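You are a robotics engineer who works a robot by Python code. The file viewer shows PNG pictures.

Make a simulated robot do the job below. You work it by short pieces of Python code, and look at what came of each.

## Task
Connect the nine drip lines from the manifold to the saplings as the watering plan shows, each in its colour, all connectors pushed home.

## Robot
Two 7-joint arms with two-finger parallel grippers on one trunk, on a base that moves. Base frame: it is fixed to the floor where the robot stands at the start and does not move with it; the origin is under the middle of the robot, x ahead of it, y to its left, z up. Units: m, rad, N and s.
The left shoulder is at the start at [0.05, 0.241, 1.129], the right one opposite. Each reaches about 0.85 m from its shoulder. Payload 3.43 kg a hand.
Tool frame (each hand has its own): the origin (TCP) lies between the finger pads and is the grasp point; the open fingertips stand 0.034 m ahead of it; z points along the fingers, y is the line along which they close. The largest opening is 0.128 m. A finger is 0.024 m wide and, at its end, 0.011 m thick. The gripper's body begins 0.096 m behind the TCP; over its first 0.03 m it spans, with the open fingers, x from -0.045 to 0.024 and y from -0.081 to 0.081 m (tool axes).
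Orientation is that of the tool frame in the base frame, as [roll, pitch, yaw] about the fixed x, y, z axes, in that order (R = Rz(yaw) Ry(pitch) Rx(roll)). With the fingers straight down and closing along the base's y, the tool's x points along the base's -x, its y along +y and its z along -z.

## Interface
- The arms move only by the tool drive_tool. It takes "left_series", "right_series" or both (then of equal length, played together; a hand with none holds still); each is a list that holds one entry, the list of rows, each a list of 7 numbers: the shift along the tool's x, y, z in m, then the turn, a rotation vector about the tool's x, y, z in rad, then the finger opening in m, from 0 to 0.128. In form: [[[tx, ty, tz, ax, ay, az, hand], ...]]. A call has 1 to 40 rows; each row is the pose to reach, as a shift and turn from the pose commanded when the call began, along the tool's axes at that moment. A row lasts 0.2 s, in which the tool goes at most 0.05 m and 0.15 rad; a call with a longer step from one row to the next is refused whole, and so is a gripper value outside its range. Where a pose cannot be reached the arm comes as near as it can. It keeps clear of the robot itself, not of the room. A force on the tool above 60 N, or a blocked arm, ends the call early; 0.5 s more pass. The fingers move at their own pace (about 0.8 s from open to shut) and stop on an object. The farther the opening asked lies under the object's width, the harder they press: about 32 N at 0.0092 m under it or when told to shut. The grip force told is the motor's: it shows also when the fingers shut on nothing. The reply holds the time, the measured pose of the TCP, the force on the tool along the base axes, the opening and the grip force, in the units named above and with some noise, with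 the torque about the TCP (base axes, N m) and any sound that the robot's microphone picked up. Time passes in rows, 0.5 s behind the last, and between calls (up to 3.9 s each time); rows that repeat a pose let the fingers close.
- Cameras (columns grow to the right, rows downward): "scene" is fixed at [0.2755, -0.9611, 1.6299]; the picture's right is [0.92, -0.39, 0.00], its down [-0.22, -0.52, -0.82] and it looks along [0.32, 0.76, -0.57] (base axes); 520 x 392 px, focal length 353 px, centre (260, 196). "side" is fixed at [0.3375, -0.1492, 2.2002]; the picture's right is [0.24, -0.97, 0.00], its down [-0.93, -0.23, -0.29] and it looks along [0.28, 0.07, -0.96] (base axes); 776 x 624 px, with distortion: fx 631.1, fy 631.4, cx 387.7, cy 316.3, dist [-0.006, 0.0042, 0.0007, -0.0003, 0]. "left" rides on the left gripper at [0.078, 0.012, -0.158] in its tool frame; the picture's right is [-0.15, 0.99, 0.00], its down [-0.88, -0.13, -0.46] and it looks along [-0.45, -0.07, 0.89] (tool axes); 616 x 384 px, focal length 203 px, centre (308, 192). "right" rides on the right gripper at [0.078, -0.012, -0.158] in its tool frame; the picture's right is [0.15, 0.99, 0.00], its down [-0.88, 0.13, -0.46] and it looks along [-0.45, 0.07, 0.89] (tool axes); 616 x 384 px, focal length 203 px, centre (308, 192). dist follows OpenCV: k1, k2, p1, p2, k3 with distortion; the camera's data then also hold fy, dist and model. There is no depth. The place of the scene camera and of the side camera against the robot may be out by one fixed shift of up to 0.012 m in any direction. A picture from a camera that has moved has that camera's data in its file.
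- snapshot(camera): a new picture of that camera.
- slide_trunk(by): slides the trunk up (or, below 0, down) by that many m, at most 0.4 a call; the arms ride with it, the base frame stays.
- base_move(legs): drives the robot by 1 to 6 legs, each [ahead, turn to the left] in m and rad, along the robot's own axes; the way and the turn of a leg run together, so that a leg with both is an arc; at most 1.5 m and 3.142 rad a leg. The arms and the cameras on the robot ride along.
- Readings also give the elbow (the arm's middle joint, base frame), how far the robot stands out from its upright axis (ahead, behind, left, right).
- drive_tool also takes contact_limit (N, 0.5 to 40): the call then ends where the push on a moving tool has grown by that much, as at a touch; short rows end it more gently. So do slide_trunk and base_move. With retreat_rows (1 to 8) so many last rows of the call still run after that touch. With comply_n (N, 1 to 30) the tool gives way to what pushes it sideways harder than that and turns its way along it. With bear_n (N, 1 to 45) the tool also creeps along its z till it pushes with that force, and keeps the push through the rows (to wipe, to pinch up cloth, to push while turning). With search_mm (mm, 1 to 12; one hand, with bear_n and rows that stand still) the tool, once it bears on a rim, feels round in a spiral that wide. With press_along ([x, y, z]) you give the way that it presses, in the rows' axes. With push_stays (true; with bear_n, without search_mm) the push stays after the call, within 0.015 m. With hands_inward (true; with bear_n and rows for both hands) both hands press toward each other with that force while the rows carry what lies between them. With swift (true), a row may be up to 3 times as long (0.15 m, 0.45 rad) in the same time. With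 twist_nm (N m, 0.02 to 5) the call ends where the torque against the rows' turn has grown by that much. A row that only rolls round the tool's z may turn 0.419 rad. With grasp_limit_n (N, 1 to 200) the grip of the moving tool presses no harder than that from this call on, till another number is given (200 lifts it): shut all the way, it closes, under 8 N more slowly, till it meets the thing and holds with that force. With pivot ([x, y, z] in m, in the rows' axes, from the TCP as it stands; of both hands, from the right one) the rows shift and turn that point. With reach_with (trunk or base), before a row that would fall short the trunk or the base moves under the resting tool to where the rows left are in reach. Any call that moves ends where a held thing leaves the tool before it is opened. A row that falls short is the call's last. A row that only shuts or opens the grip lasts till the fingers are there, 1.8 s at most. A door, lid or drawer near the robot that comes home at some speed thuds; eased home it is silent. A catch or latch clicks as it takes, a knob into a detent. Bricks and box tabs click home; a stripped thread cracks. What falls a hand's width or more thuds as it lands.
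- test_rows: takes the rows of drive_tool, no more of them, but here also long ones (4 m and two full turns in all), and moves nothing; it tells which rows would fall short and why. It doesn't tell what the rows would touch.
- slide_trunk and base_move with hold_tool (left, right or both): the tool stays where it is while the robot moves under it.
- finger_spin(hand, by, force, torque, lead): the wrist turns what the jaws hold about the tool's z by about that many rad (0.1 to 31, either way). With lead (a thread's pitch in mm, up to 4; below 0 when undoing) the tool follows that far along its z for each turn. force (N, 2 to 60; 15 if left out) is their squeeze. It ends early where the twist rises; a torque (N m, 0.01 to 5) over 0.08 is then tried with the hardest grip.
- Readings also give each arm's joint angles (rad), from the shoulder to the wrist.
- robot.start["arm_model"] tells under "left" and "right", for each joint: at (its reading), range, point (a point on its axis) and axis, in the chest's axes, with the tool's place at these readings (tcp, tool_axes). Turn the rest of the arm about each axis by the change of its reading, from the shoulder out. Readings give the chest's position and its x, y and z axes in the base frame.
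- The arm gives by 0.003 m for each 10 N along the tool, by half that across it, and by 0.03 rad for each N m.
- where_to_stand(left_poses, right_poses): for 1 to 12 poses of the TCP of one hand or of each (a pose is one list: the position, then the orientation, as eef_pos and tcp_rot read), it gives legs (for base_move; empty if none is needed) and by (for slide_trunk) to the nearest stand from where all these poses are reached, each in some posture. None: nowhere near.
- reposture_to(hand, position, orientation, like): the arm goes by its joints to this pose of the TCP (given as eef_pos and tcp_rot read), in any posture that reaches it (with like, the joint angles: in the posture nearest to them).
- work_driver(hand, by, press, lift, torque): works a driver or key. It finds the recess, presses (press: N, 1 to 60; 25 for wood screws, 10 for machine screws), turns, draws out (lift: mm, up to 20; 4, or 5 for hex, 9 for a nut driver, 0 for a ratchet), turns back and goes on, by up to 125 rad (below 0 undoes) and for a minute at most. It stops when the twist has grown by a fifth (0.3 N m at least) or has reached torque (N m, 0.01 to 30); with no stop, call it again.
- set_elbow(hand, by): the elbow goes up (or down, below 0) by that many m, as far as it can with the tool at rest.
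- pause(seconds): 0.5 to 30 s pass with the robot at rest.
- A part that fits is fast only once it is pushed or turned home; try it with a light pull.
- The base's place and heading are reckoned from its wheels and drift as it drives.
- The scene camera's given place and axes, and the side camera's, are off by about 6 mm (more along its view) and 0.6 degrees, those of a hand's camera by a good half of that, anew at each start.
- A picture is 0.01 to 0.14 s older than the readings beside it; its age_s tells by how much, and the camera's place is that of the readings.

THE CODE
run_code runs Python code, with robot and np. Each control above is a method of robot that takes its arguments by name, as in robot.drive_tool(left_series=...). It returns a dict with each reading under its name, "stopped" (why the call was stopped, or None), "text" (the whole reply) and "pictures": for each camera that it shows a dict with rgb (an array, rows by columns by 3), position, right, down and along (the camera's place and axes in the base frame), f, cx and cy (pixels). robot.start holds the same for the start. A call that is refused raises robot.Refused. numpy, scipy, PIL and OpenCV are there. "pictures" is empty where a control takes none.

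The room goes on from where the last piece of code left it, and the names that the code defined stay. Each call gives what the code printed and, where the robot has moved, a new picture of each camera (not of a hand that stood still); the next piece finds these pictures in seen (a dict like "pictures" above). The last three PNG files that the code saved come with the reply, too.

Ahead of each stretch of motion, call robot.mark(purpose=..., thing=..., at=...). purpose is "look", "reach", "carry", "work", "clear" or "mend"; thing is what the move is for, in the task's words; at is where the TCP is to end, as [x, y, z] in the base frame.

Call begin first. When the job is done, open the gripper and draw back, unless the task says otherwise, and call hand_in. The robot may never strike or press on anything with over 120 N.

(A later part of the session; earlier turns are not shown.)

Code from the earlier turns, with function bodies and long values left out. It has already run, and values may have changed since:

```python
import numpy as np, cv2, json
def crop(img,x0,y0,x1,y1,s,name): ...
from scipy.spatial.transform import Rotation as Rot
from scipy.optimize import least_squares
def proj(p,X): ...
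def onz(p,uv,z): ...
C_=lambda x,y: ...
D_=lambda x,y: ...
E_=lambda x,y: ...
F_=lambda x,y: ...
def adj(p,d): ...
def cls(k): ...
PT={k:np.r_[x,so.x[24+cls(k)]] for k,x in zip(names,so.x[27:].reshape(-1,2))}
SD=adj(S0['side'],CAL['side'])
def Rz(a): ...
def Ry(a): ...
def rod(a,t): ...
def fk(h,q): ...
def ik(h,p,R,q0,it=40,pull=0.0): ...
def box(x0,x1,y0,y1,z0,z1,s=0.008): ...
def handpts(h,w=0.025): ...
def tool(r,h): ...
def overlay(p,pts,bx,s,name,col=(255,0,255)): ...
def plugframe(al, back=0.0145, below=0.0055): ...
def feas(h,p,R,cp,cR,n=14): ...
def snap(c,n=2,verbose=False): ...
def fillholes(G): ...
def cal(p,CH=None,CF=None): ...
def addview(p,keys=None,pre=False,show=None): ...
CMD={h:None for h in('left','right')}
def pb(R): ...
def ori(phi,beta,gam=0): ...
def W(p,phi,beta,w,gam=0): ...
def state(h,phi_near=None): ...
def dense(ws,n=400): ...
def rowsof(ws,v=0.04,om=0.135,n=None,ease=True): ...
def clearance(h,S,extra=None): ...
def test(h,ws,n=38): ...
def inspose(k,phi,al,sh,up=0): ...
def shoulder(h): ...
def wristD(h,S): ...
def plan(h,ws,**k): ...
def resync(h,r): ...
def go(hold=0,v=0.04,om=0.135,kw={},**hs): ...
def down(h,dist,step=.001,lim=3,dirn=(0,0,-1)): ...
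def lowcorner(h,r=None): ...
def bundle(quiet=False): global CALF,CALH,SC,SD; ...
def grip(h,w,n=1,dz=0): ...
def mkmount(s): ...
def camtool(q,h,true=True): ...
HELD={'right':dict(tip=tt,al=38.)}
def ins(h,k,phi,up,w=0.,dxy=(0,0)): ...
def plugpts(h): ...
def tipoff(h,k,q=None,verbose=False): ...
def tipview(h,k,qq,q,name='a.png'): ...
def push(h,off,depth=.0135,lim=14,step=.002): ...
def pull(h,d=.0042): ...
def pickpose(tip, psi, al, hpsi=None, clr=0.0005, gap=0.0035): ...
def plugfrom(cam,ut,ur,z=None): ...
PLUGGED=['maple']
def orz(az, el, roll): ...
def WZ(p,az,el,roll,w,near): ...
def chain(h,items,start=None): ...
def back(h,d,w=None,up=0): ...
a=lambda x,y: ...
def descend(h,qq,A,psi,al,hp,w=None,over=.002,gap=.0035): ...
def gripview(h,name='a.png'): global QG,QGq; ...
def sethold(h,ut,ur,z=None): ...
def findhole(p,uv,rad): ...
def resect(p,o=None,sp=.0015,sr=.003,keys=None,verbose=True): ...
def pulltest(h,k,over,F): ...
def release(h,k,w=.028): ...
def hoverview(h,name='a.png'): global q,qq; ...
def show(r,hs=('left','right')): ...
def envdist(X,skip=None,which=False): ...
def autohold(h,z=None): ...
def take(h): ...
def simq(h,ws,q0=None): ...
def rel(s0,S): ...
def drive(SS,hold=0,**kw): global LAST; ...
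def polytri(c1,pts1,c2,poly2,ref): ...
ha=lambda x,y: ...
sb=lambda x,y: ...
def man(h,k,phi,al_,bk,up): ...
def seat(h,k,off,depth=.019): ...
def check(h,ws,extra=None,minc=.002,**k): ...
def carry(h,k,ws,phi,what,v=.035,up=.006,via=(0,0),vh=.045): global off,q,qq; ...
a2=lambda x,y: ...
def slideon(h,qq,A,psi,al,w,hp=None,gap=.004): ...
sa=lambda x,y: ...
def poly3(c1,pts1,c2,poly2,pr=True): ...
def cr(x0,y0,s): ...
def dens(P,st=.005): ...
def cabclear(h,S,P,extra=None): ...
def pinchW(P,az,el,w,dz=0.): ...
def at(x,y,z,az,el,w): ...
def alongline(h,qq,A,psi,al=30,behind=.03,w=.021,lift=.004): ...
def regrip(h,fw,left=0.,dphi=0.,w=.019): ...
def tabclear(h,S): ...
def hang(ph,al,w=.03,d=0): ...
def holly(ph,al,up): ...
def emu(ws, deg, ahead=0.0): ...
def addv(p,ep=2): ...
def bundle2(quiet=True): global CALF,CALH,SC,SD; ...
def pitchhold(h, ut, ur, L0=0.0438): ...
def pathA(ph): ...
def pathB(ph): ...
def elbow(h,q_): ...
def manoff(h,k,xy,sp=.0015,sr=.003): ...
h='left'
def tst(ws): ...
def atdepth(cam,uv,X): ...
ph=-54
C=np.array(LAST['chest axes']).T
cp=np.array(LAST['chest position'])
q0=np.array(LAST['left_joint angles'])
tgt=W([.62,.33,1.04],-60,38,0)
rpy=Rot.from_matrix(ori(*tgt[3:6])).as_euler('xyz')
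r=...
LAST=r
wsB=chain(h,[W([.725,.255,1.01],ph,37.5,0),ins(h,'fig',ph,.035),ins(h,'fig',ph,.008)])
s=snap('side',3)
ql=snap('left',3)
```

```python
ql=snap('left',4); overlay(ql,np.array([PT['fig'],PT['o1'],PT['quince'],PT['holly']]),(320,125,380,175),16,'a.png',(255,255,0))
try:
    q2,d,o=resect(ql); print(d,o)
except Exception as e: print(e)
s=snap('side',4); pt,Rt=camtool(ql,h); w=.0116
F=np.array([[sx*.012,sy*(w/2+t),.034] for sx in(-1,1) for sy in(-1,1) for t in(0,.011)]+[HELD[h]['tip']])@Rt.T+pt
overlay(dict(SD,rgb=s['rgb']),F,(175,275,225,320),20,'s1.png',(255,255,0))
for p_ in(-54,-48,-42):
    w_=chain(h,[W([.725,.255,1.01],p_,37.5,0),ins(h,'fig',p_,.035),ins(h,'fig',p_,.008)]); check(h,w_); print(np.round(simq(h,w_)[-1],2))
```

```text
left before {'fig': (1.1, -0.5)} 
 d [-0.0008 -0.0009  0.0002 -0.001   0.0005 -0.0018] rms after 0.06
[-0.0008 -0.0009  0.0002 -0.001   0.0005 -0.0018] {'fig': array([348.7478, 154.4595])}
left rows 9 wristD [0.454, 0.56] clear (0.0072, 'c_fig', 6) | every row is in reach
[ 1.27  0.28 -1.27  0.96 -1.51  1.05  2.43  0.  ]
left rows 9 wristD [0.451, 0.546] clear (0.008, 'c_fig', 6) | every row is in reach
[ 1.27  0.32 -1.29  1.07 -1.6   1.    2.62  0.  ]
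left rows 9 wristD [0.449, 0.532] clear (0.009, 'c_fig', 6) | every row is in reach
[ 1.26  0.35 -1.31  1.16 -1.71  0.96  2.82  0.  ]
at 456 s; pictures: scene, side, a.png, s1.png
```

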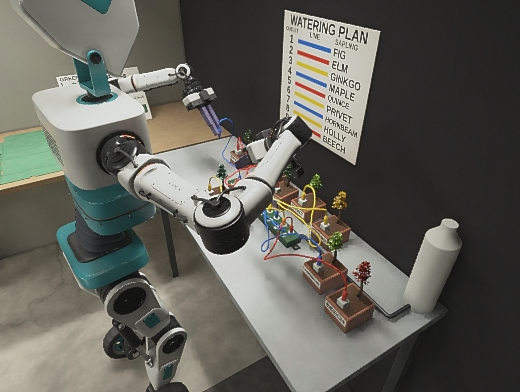

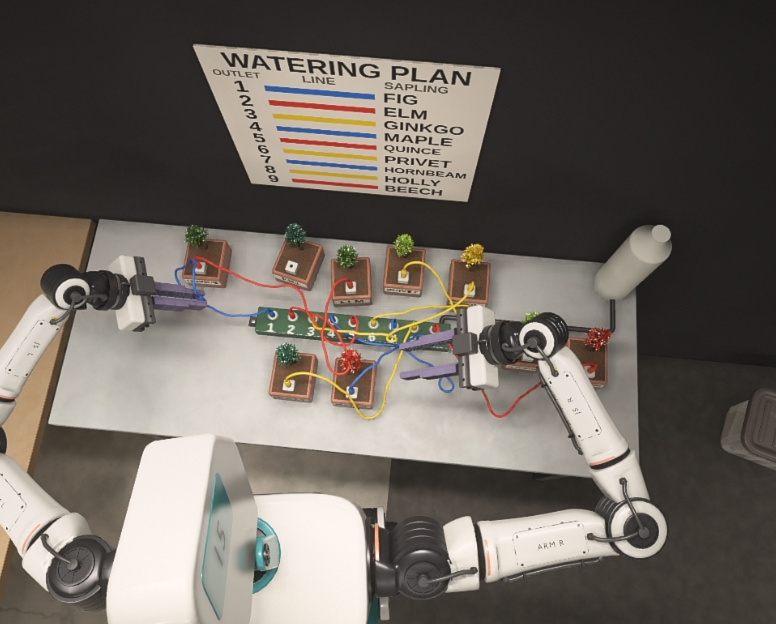

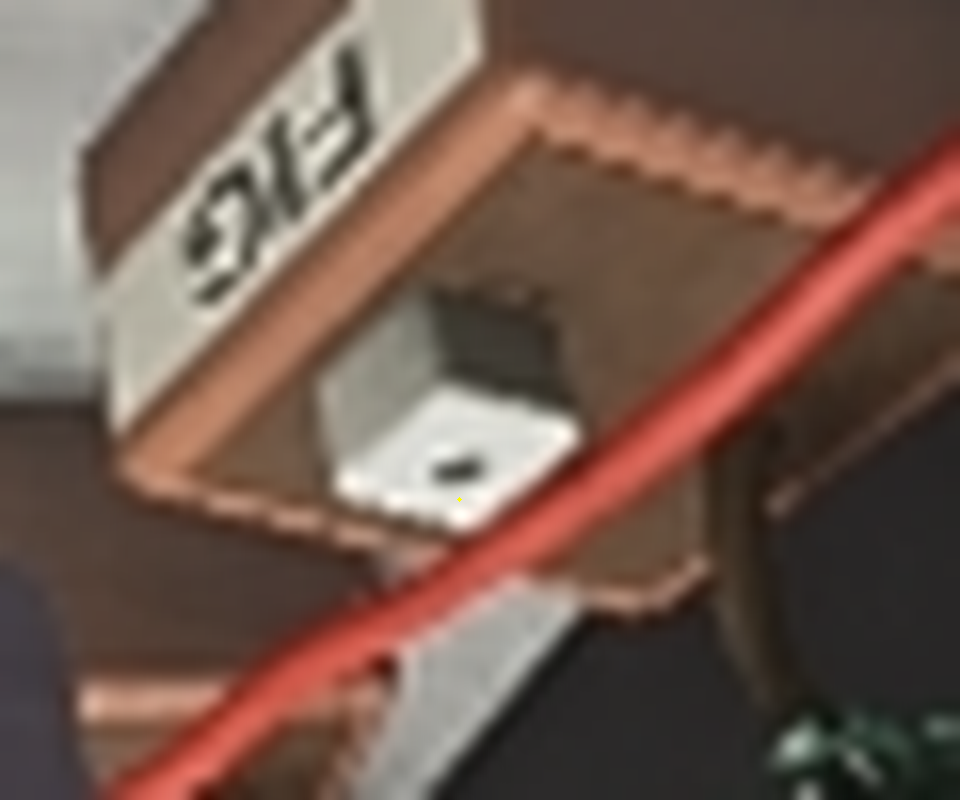

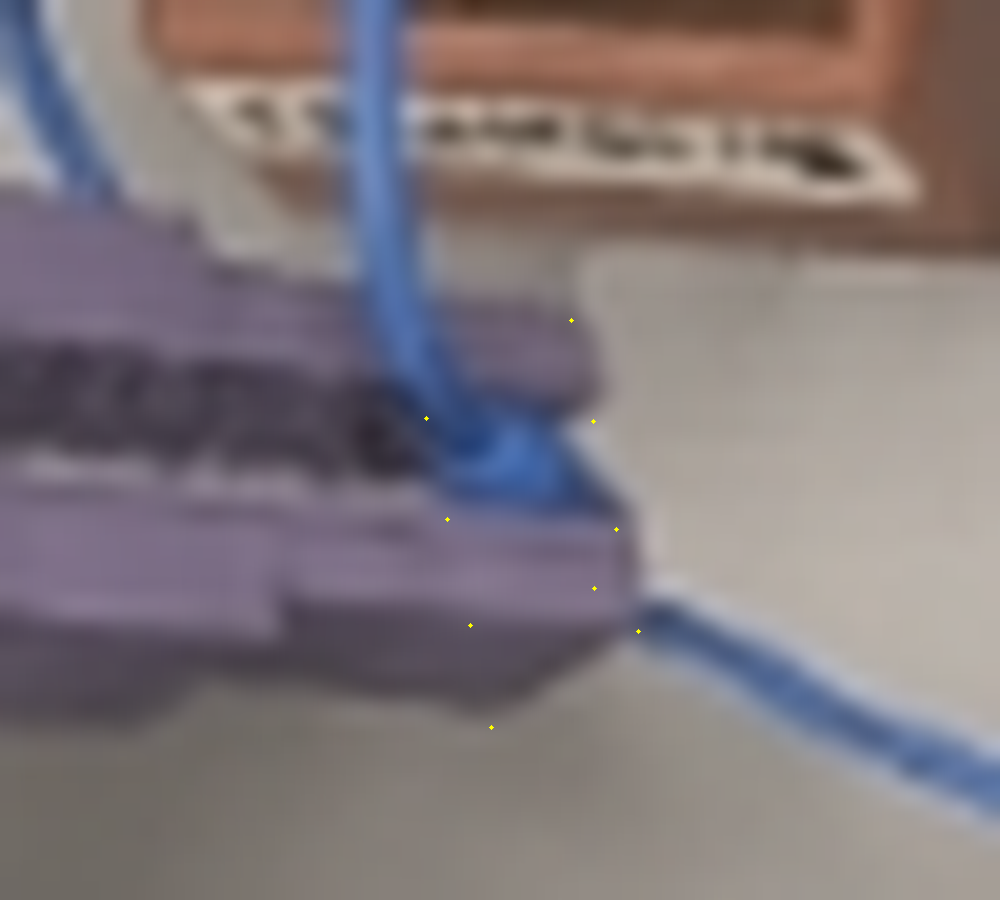

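```python
ph=-50
wsB=chain(h,[W([.725,.255,1.015],ph,37.5,0),ins(h,'fig',ph,.035),ins(h,'fig',ph,.008)])
if check(h,wsB,extra=plugpts(h)):
    r=go(left=wsB,v=.03); off,qq,q=tipoff(h,'fig'); tipview(h,'fig',qq,q)
    s=snap('side',4); crop(s['rgb'],150,200,360,350,7,'s1.png')
    qr=snap('right',4); crop(qr['rgb'],140,40,260,160,9,'right.png')
```

```text
left rows 9 wristD [0.452, 0.55] clear (0.0077, 'c_fig', 6) | every row is in reach
t 458.6 left [0.777  0.2092 0.9383] [-50.3  37.2  -0.1] F [0.2, 0.4, 0.2] w 0.0115 q [1.26, 0.3, -1.27, 1.02, -1.58, 1.03, 2.54]
tip - hole [ 1.1 -0.2  9.5] holes seen [] lean [-50.4  37.3   0. ]
at 459 s; pictures: scene, left, side, a.png, s1.png, right.png
```

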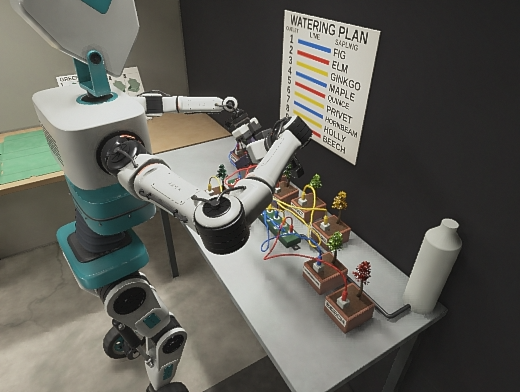

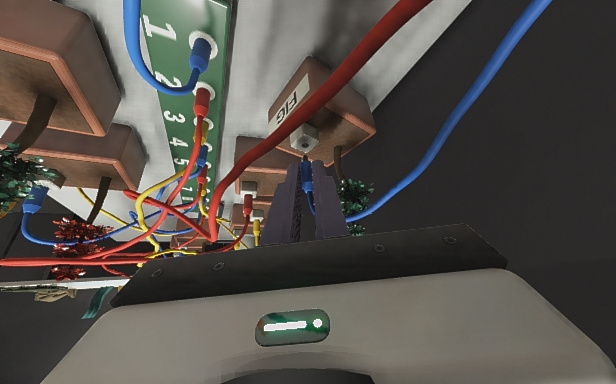

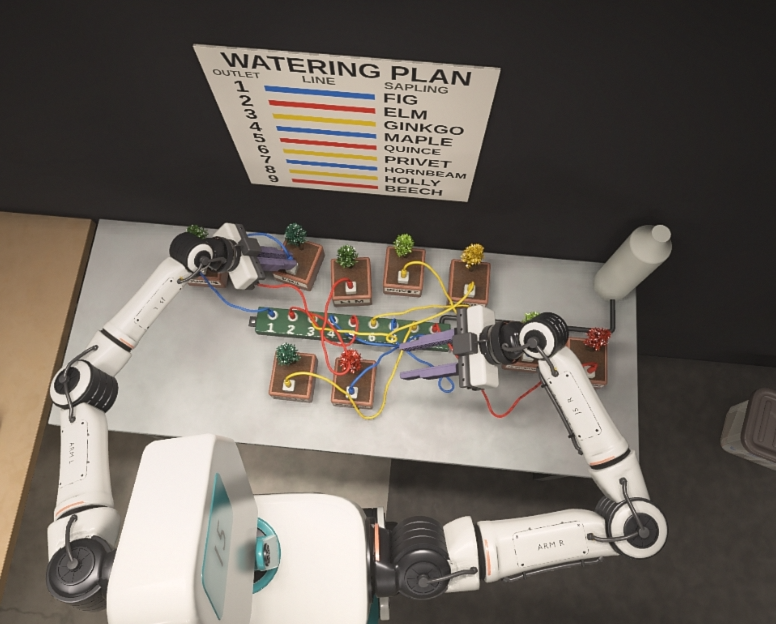

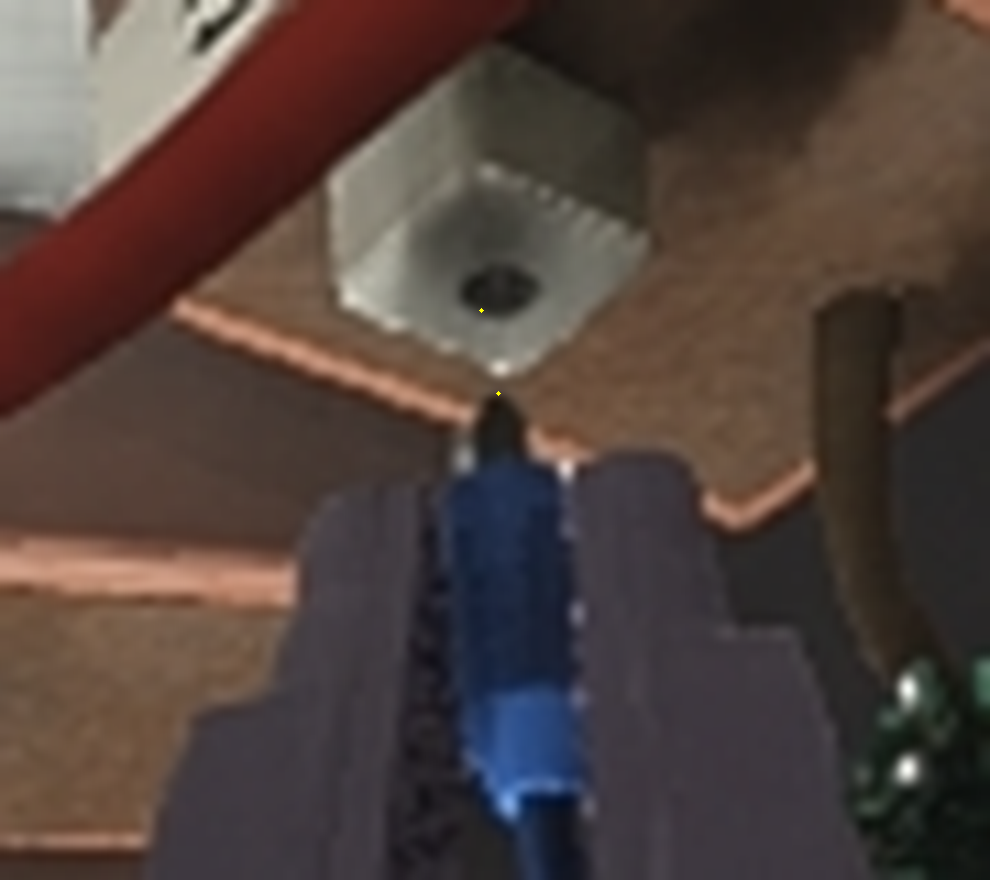

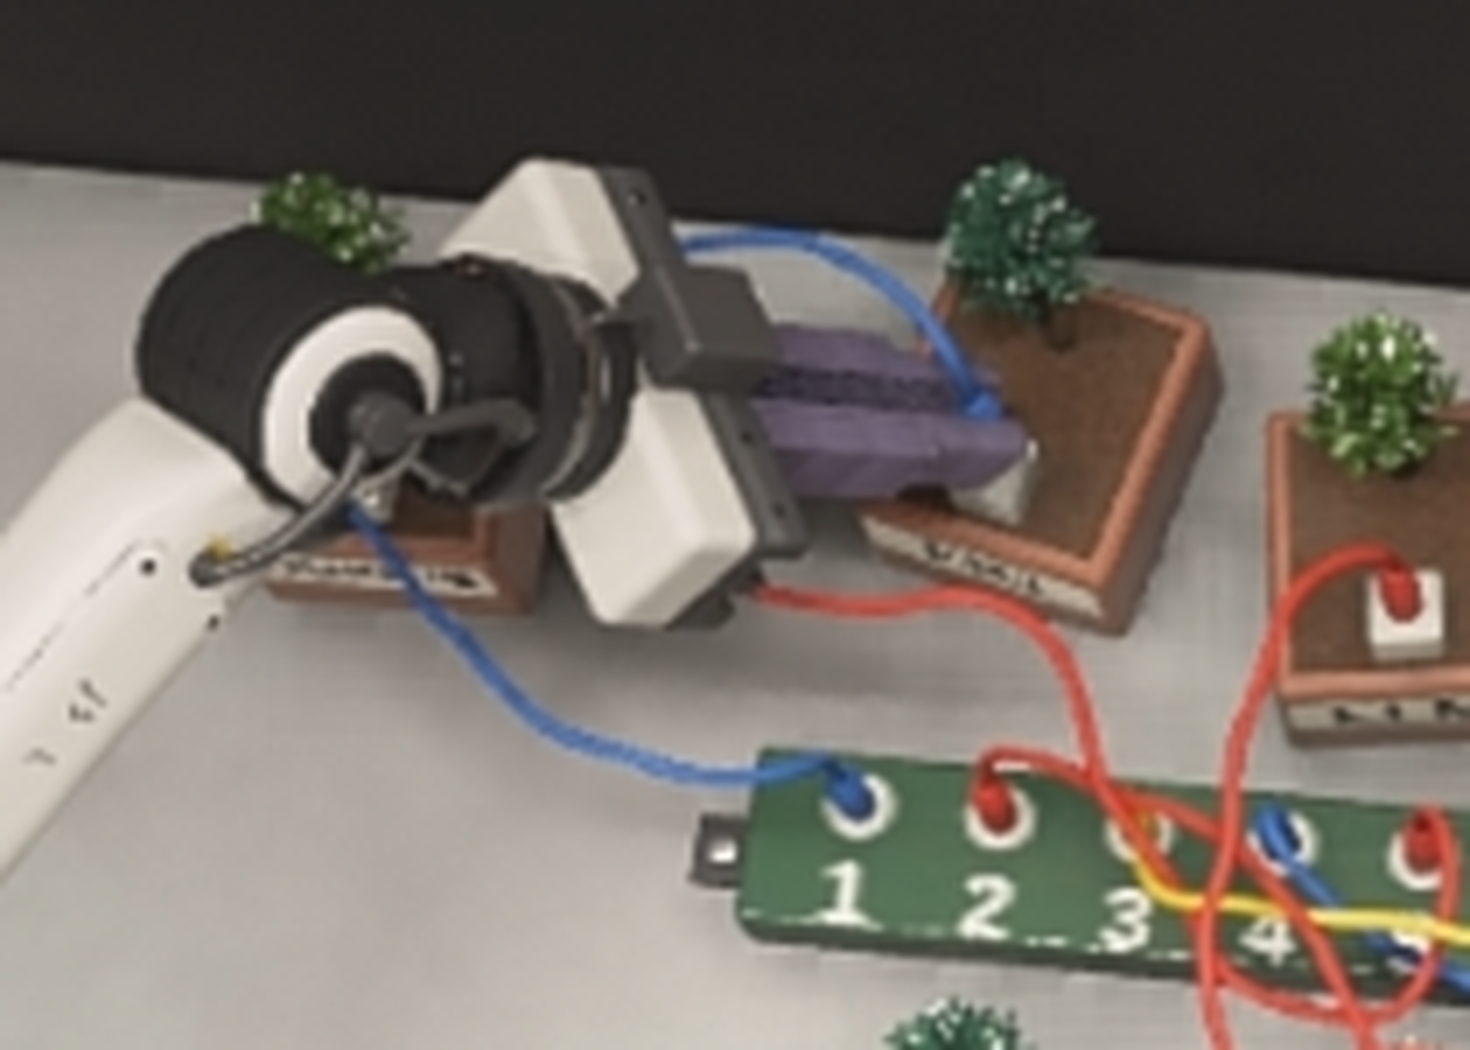

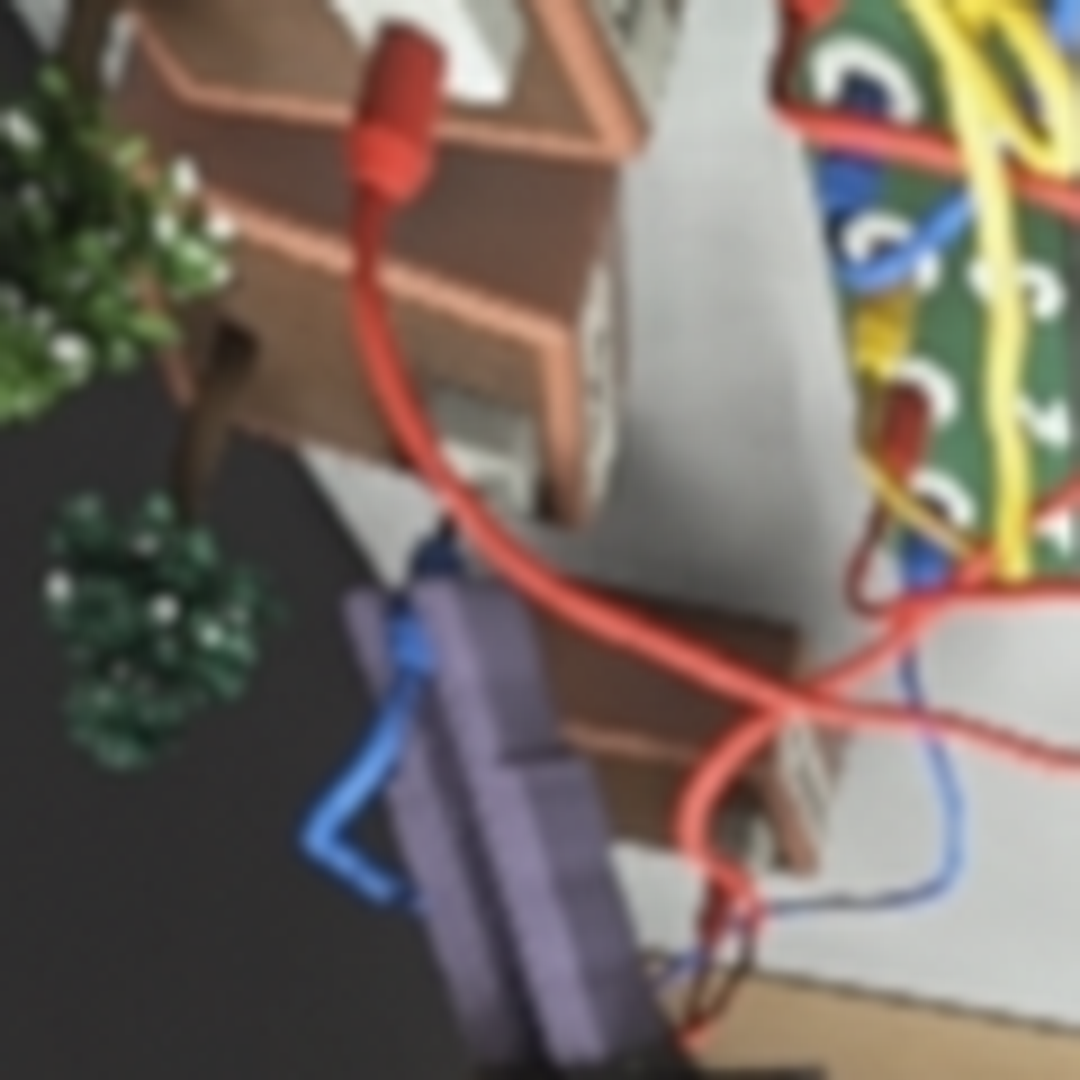

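```python
th=np.linspace(0,2*np.pi,16,endpoint=False); ring=lambda k,r_=.0103:PT[k]+np.c_[r_*np.cos(th),r_*np.sin(th),0*th]
q=snap('left',4)
overlay(q,np.vstack([ring('o1'),ring('o2'),ring('o3'),[PT['o1'],PT['o2']]]),(170,20,240,140),10,'a.png',(255,0,255))
```

```text
at 459 s; pictures: a.png
```

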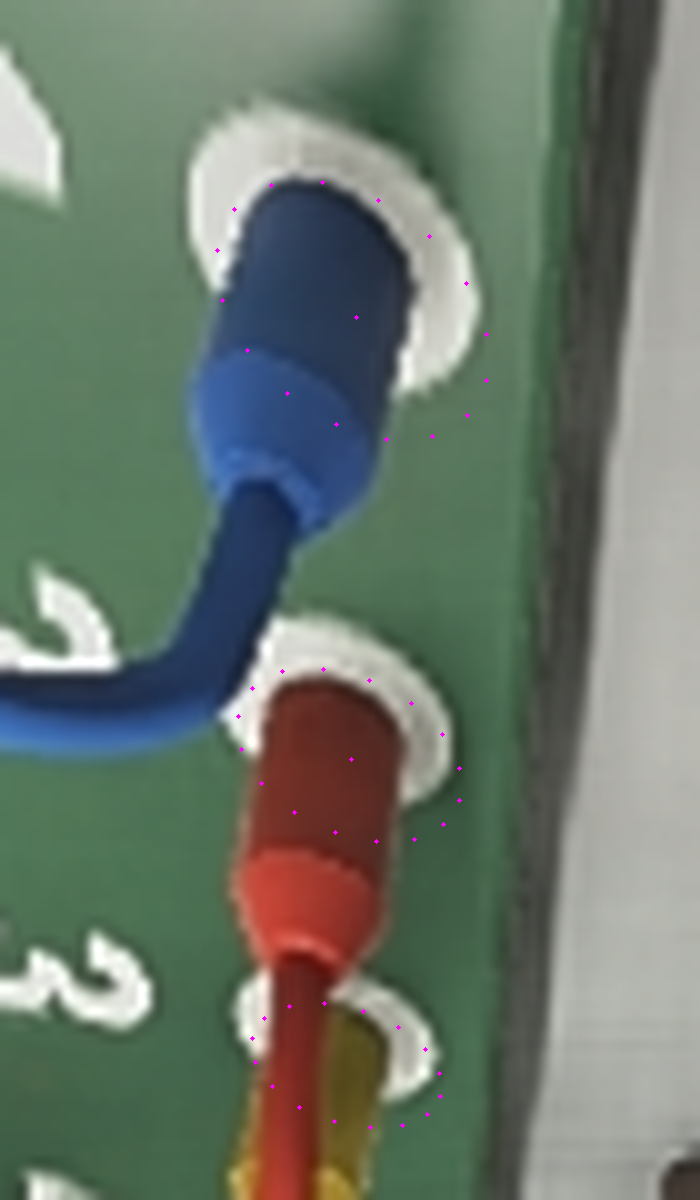

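```python
qc=cal(q); c=cr(170,20,10)
E={'o1':[(188,200),(195,255),(220,292),(402,392),(450,378),(476,340),(481,300)],'o2':[(222,700),(235,738),(255,757),(405,802),(438,785),(453,745)],'o3':[(236,1010),(248,1045),(390,1098),(422,1085),(438,1055)]}
u=proj(qq,camtool(qq,h)[0]+camtool(qq,h)[1]@HELD[h]['tip'])[0]; x0,y0=int(u[0])-45,int(u[1])-35; uf=np.array([x0+498/11,y0+290/11])
def res_(x,sz):
    cam=adj(qc,x[:6]); out=list((proj(cam,PT['fig'])[0]-uf)/.25)
    for k,ps in E.items():
        for p_ in ps: out.append((np.linalg.norm(onz(cam,c(*p_),PT[k][2])[:2]-PT[k][:2])-x[6])/.0006)
    return np.r_[out,x[:2]/.003,x[2]/sz,x[3:6]/.003]
for sz in(.0007,.002):
    so=least_squares(res_,np.r_[np.zeros(6),.011],args=(sz,),x_scale=.001); cam=adj(qc,so.x[:6]); pt,Rt=camtool(cam,h); off=pt+Rt@HELD[h]['tip']-PT['fig']; print(so.x,off*1000,np.round(so.fun[:20],1))
print(manoff(h,'fig',(498,290)))
overlay(dict(cam,rgb=q['rgb']),np.vstack([ring(k,so.x[6]) for k in E]),(170,20,240,140),10,'a.png',(255,0,255))
```

```text
[ 0.0003 -0.003  -0.     -0.0006 -0.0004 -0.0014  0.0108] [ 1.2703 -3.4     9.6631] [-0.2  0.   0.2  0.8  0.  -0.2  0.3  0.1 -0.  -0.5  0.5  0.  -0.4 -0.2 -0.3 -0.4 -0.2  0.   0.2  0.3]
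[ 0.0003 -0.003  -0.     -0.0006 -0.0004 -0.0014  0.0108] [ 1.2707 -3.4026  9.6592] [-0.2  0.   0.2  0.8  0.  -0.2  0.3  0.1 -0.  -0.5  0.5  0.  -0.4 -0.2 -0.3 -0.4 -0.2  0.   0.2  0.3]
left before {'fig': (1.5, -1.9)} 
 d [-0.0005 -0.0019  0.001  -0.0012 -0.0001 -0.0008] rms after 0.05
[ 0.4665 -2.2855 10.6906]
[ 0.0005 -0.0023  0.0107]
at 459 s; pictures: a.png
```

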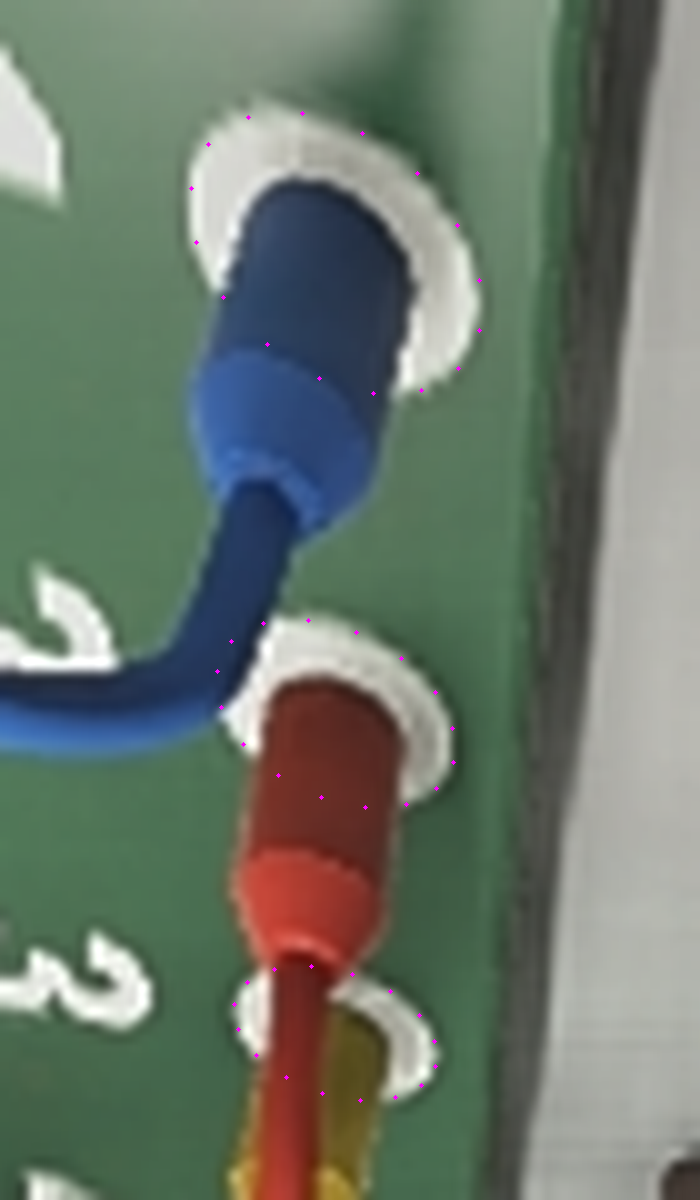

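```python
off=np.array([.0011,-.0031,.0098])
ok=seat(h,'fig',off)
```

```text
t 461.5 left [0.7751 0.212  0.9156] [-50.5  37.8   0.4] F [-1.0, 2.8, 12.2] w 0.0115 q [1.22, 0.3, -1.27, 1.0, -1.58, 0.98, 2.5]
   {'heard': 'snap'}
tip - hole [  0.7   3.7 -13.7] holes seen [] lean [-50.5  37.8   0.4]
t 462.4 left [0.7753 0.212  0.9157] [-50.5  37.6   0.3] F [1.74, 0.45, 2.97] w 0.0115 q [1.22, 0.3, -1.27, 1.0, -1.58, 0.99, 2.51]
tip - hole [  1.4   3.2 -14. ] holes seen [] lean [-50.5  37.6   0.3]
t 463.3 left [0.7754 0.2118 0.9158] [-50.3  37.3   0. ] F [1.39, 1.62, 0.61] w 0.0115 q [1.23, 0.3, -1.27, 1.0, -1.59, 0.99, 2.52]
tip - hole [  0.2   2.7 -12.9] holes seen [] lean [-50.3  37.3   0.2]
heard snap holds False
at 463 s; pictures: scene, left, side, a.png
```

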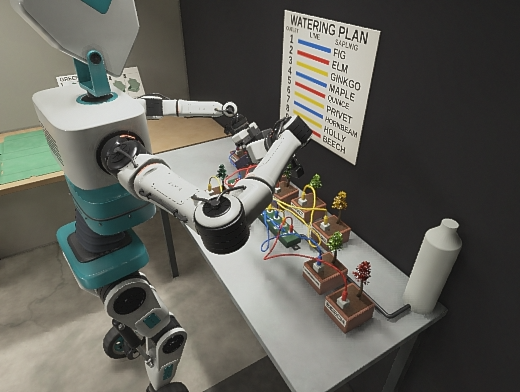

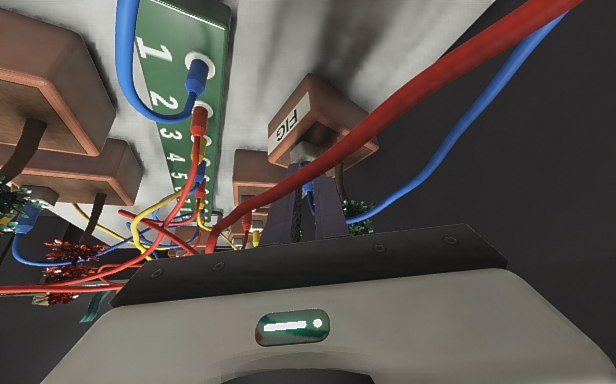

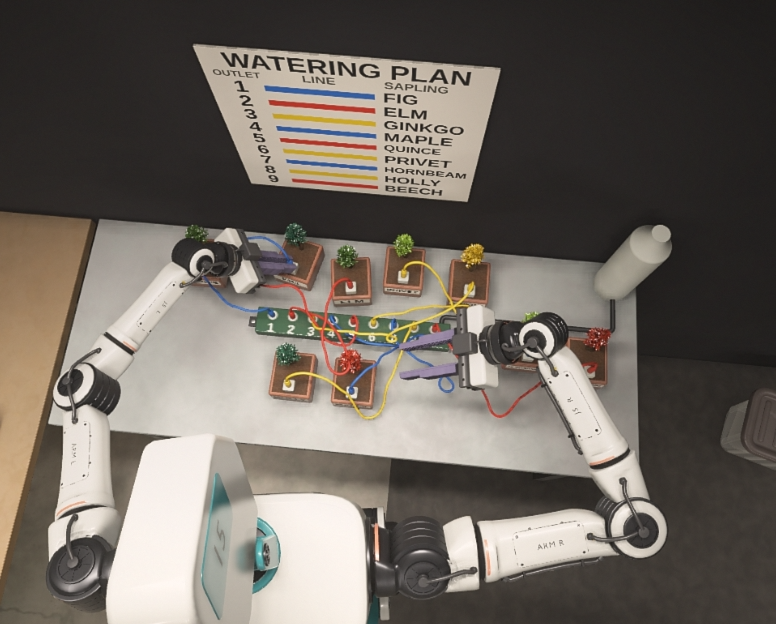

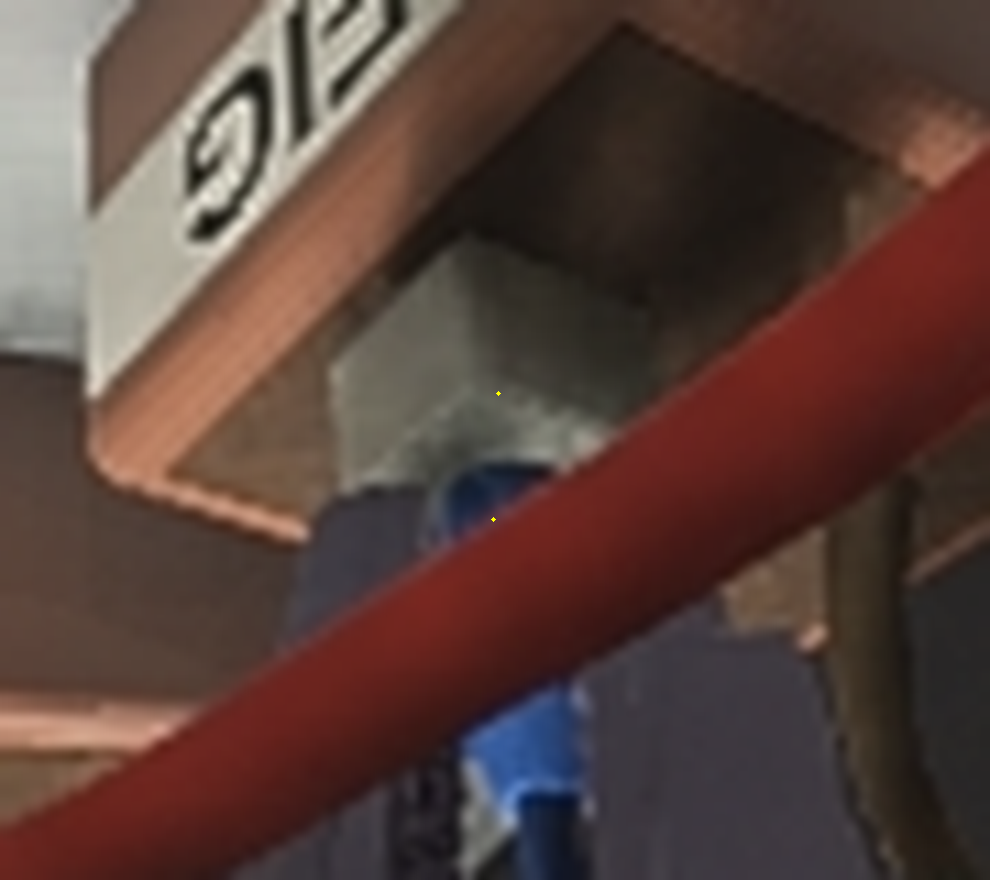

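```python
r=pull(h,.003); o3,qq,q=tipoff(h,'fig')
```

```text
t 464.2 left [0.7752 0.2118 0.9172] [-50.3  37.1  -0.1] F [1.14, 1.0, -5.54] w 0.0115 q [1.23, 0.3, -1.28, 1.0, -1.59, 1.0, 2.52]
tip - hole [ -0.3   3.5 -12.4] holes seen [] lean [-50.2  37.   -0.1]
at 464 s; pictures: scene, side
```

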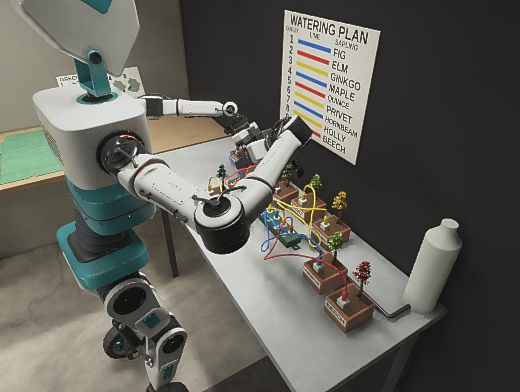

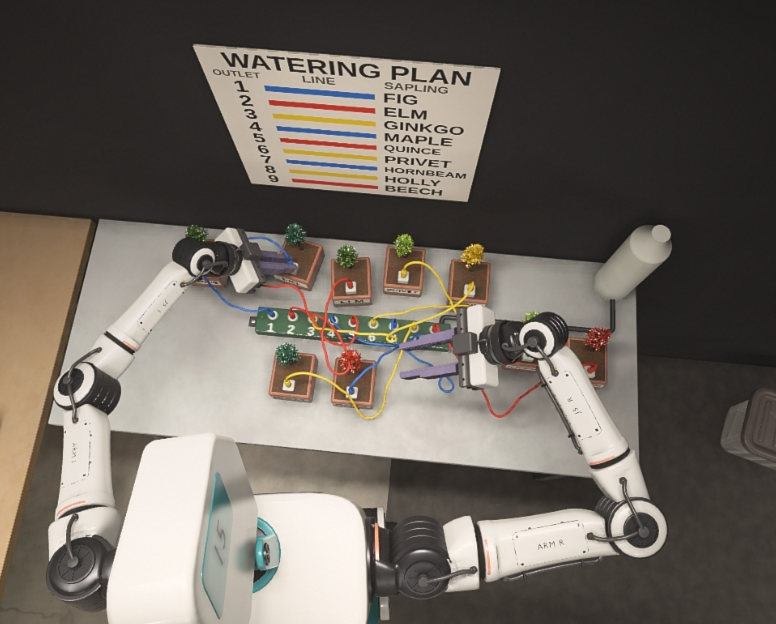

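```python
PLUGGED.append('fig'); SKIP='fig'
wl=chain('left',[back('left',.045,.026),W([.705,.255,1.04],-52,37,.04),W([.54,.36,1.10],-52,40,.05)])
wr=chain('right',[W([.575,-.17,1.14],100,50,.04),W([.47,-.38,1.15],75,48,.05)])
o1_=check('left',wl); SKIP=None; o2_=check('right',wr)
if o1_ and o2_:
    release('left','fig',w=.025)
    robot.mark(purpose='clear',thing='drip lines and saplings',at=[.54,.36,1.10])
    r=go(left=wl,right=wr,v=.035)
    s=snap('side',5); crop(s['rgb'],170,210,410,430,6.4,'s1.png'); crop(s['rgb'],380,210,630,430,6.2,'s2.png')
    s2=snap('scene',5); crop(s2['rgb'],185,120,400,340,7,'s3.png')
```

```text
left rows 11 wristD [0.38, 0.544] clear (0.0339, 'c_fig', 0) | every row is in reach
right rows 9 wristD [0.35, 0.384] clear (0.1756, 'c_maple', 0) | every row is in reach
released 0.0255 [0.3, 0.3, -0.2] None
t 469.0 left [0.5409 0.3586 1.0996] [-51.8  40.2  -0.4] F [0.3, -0.9, 0.1] w 0.0495 q [1.29, 1.23, -1.02, 1.92, -1.21, 1.26, 2.61]
t 469.0 right [ 0.4678 -0.3803  1.1511] [75.3 48.1 -0.3] F [-0.3, -0.2, 0.0] w 0.0495 q [1.84, 2.34, -1.3, 1.91, -0.73, 1.83, 2.0]
at 469 s; pictures: scene, right, left, side, s1.png, s2.png, s3.png
```

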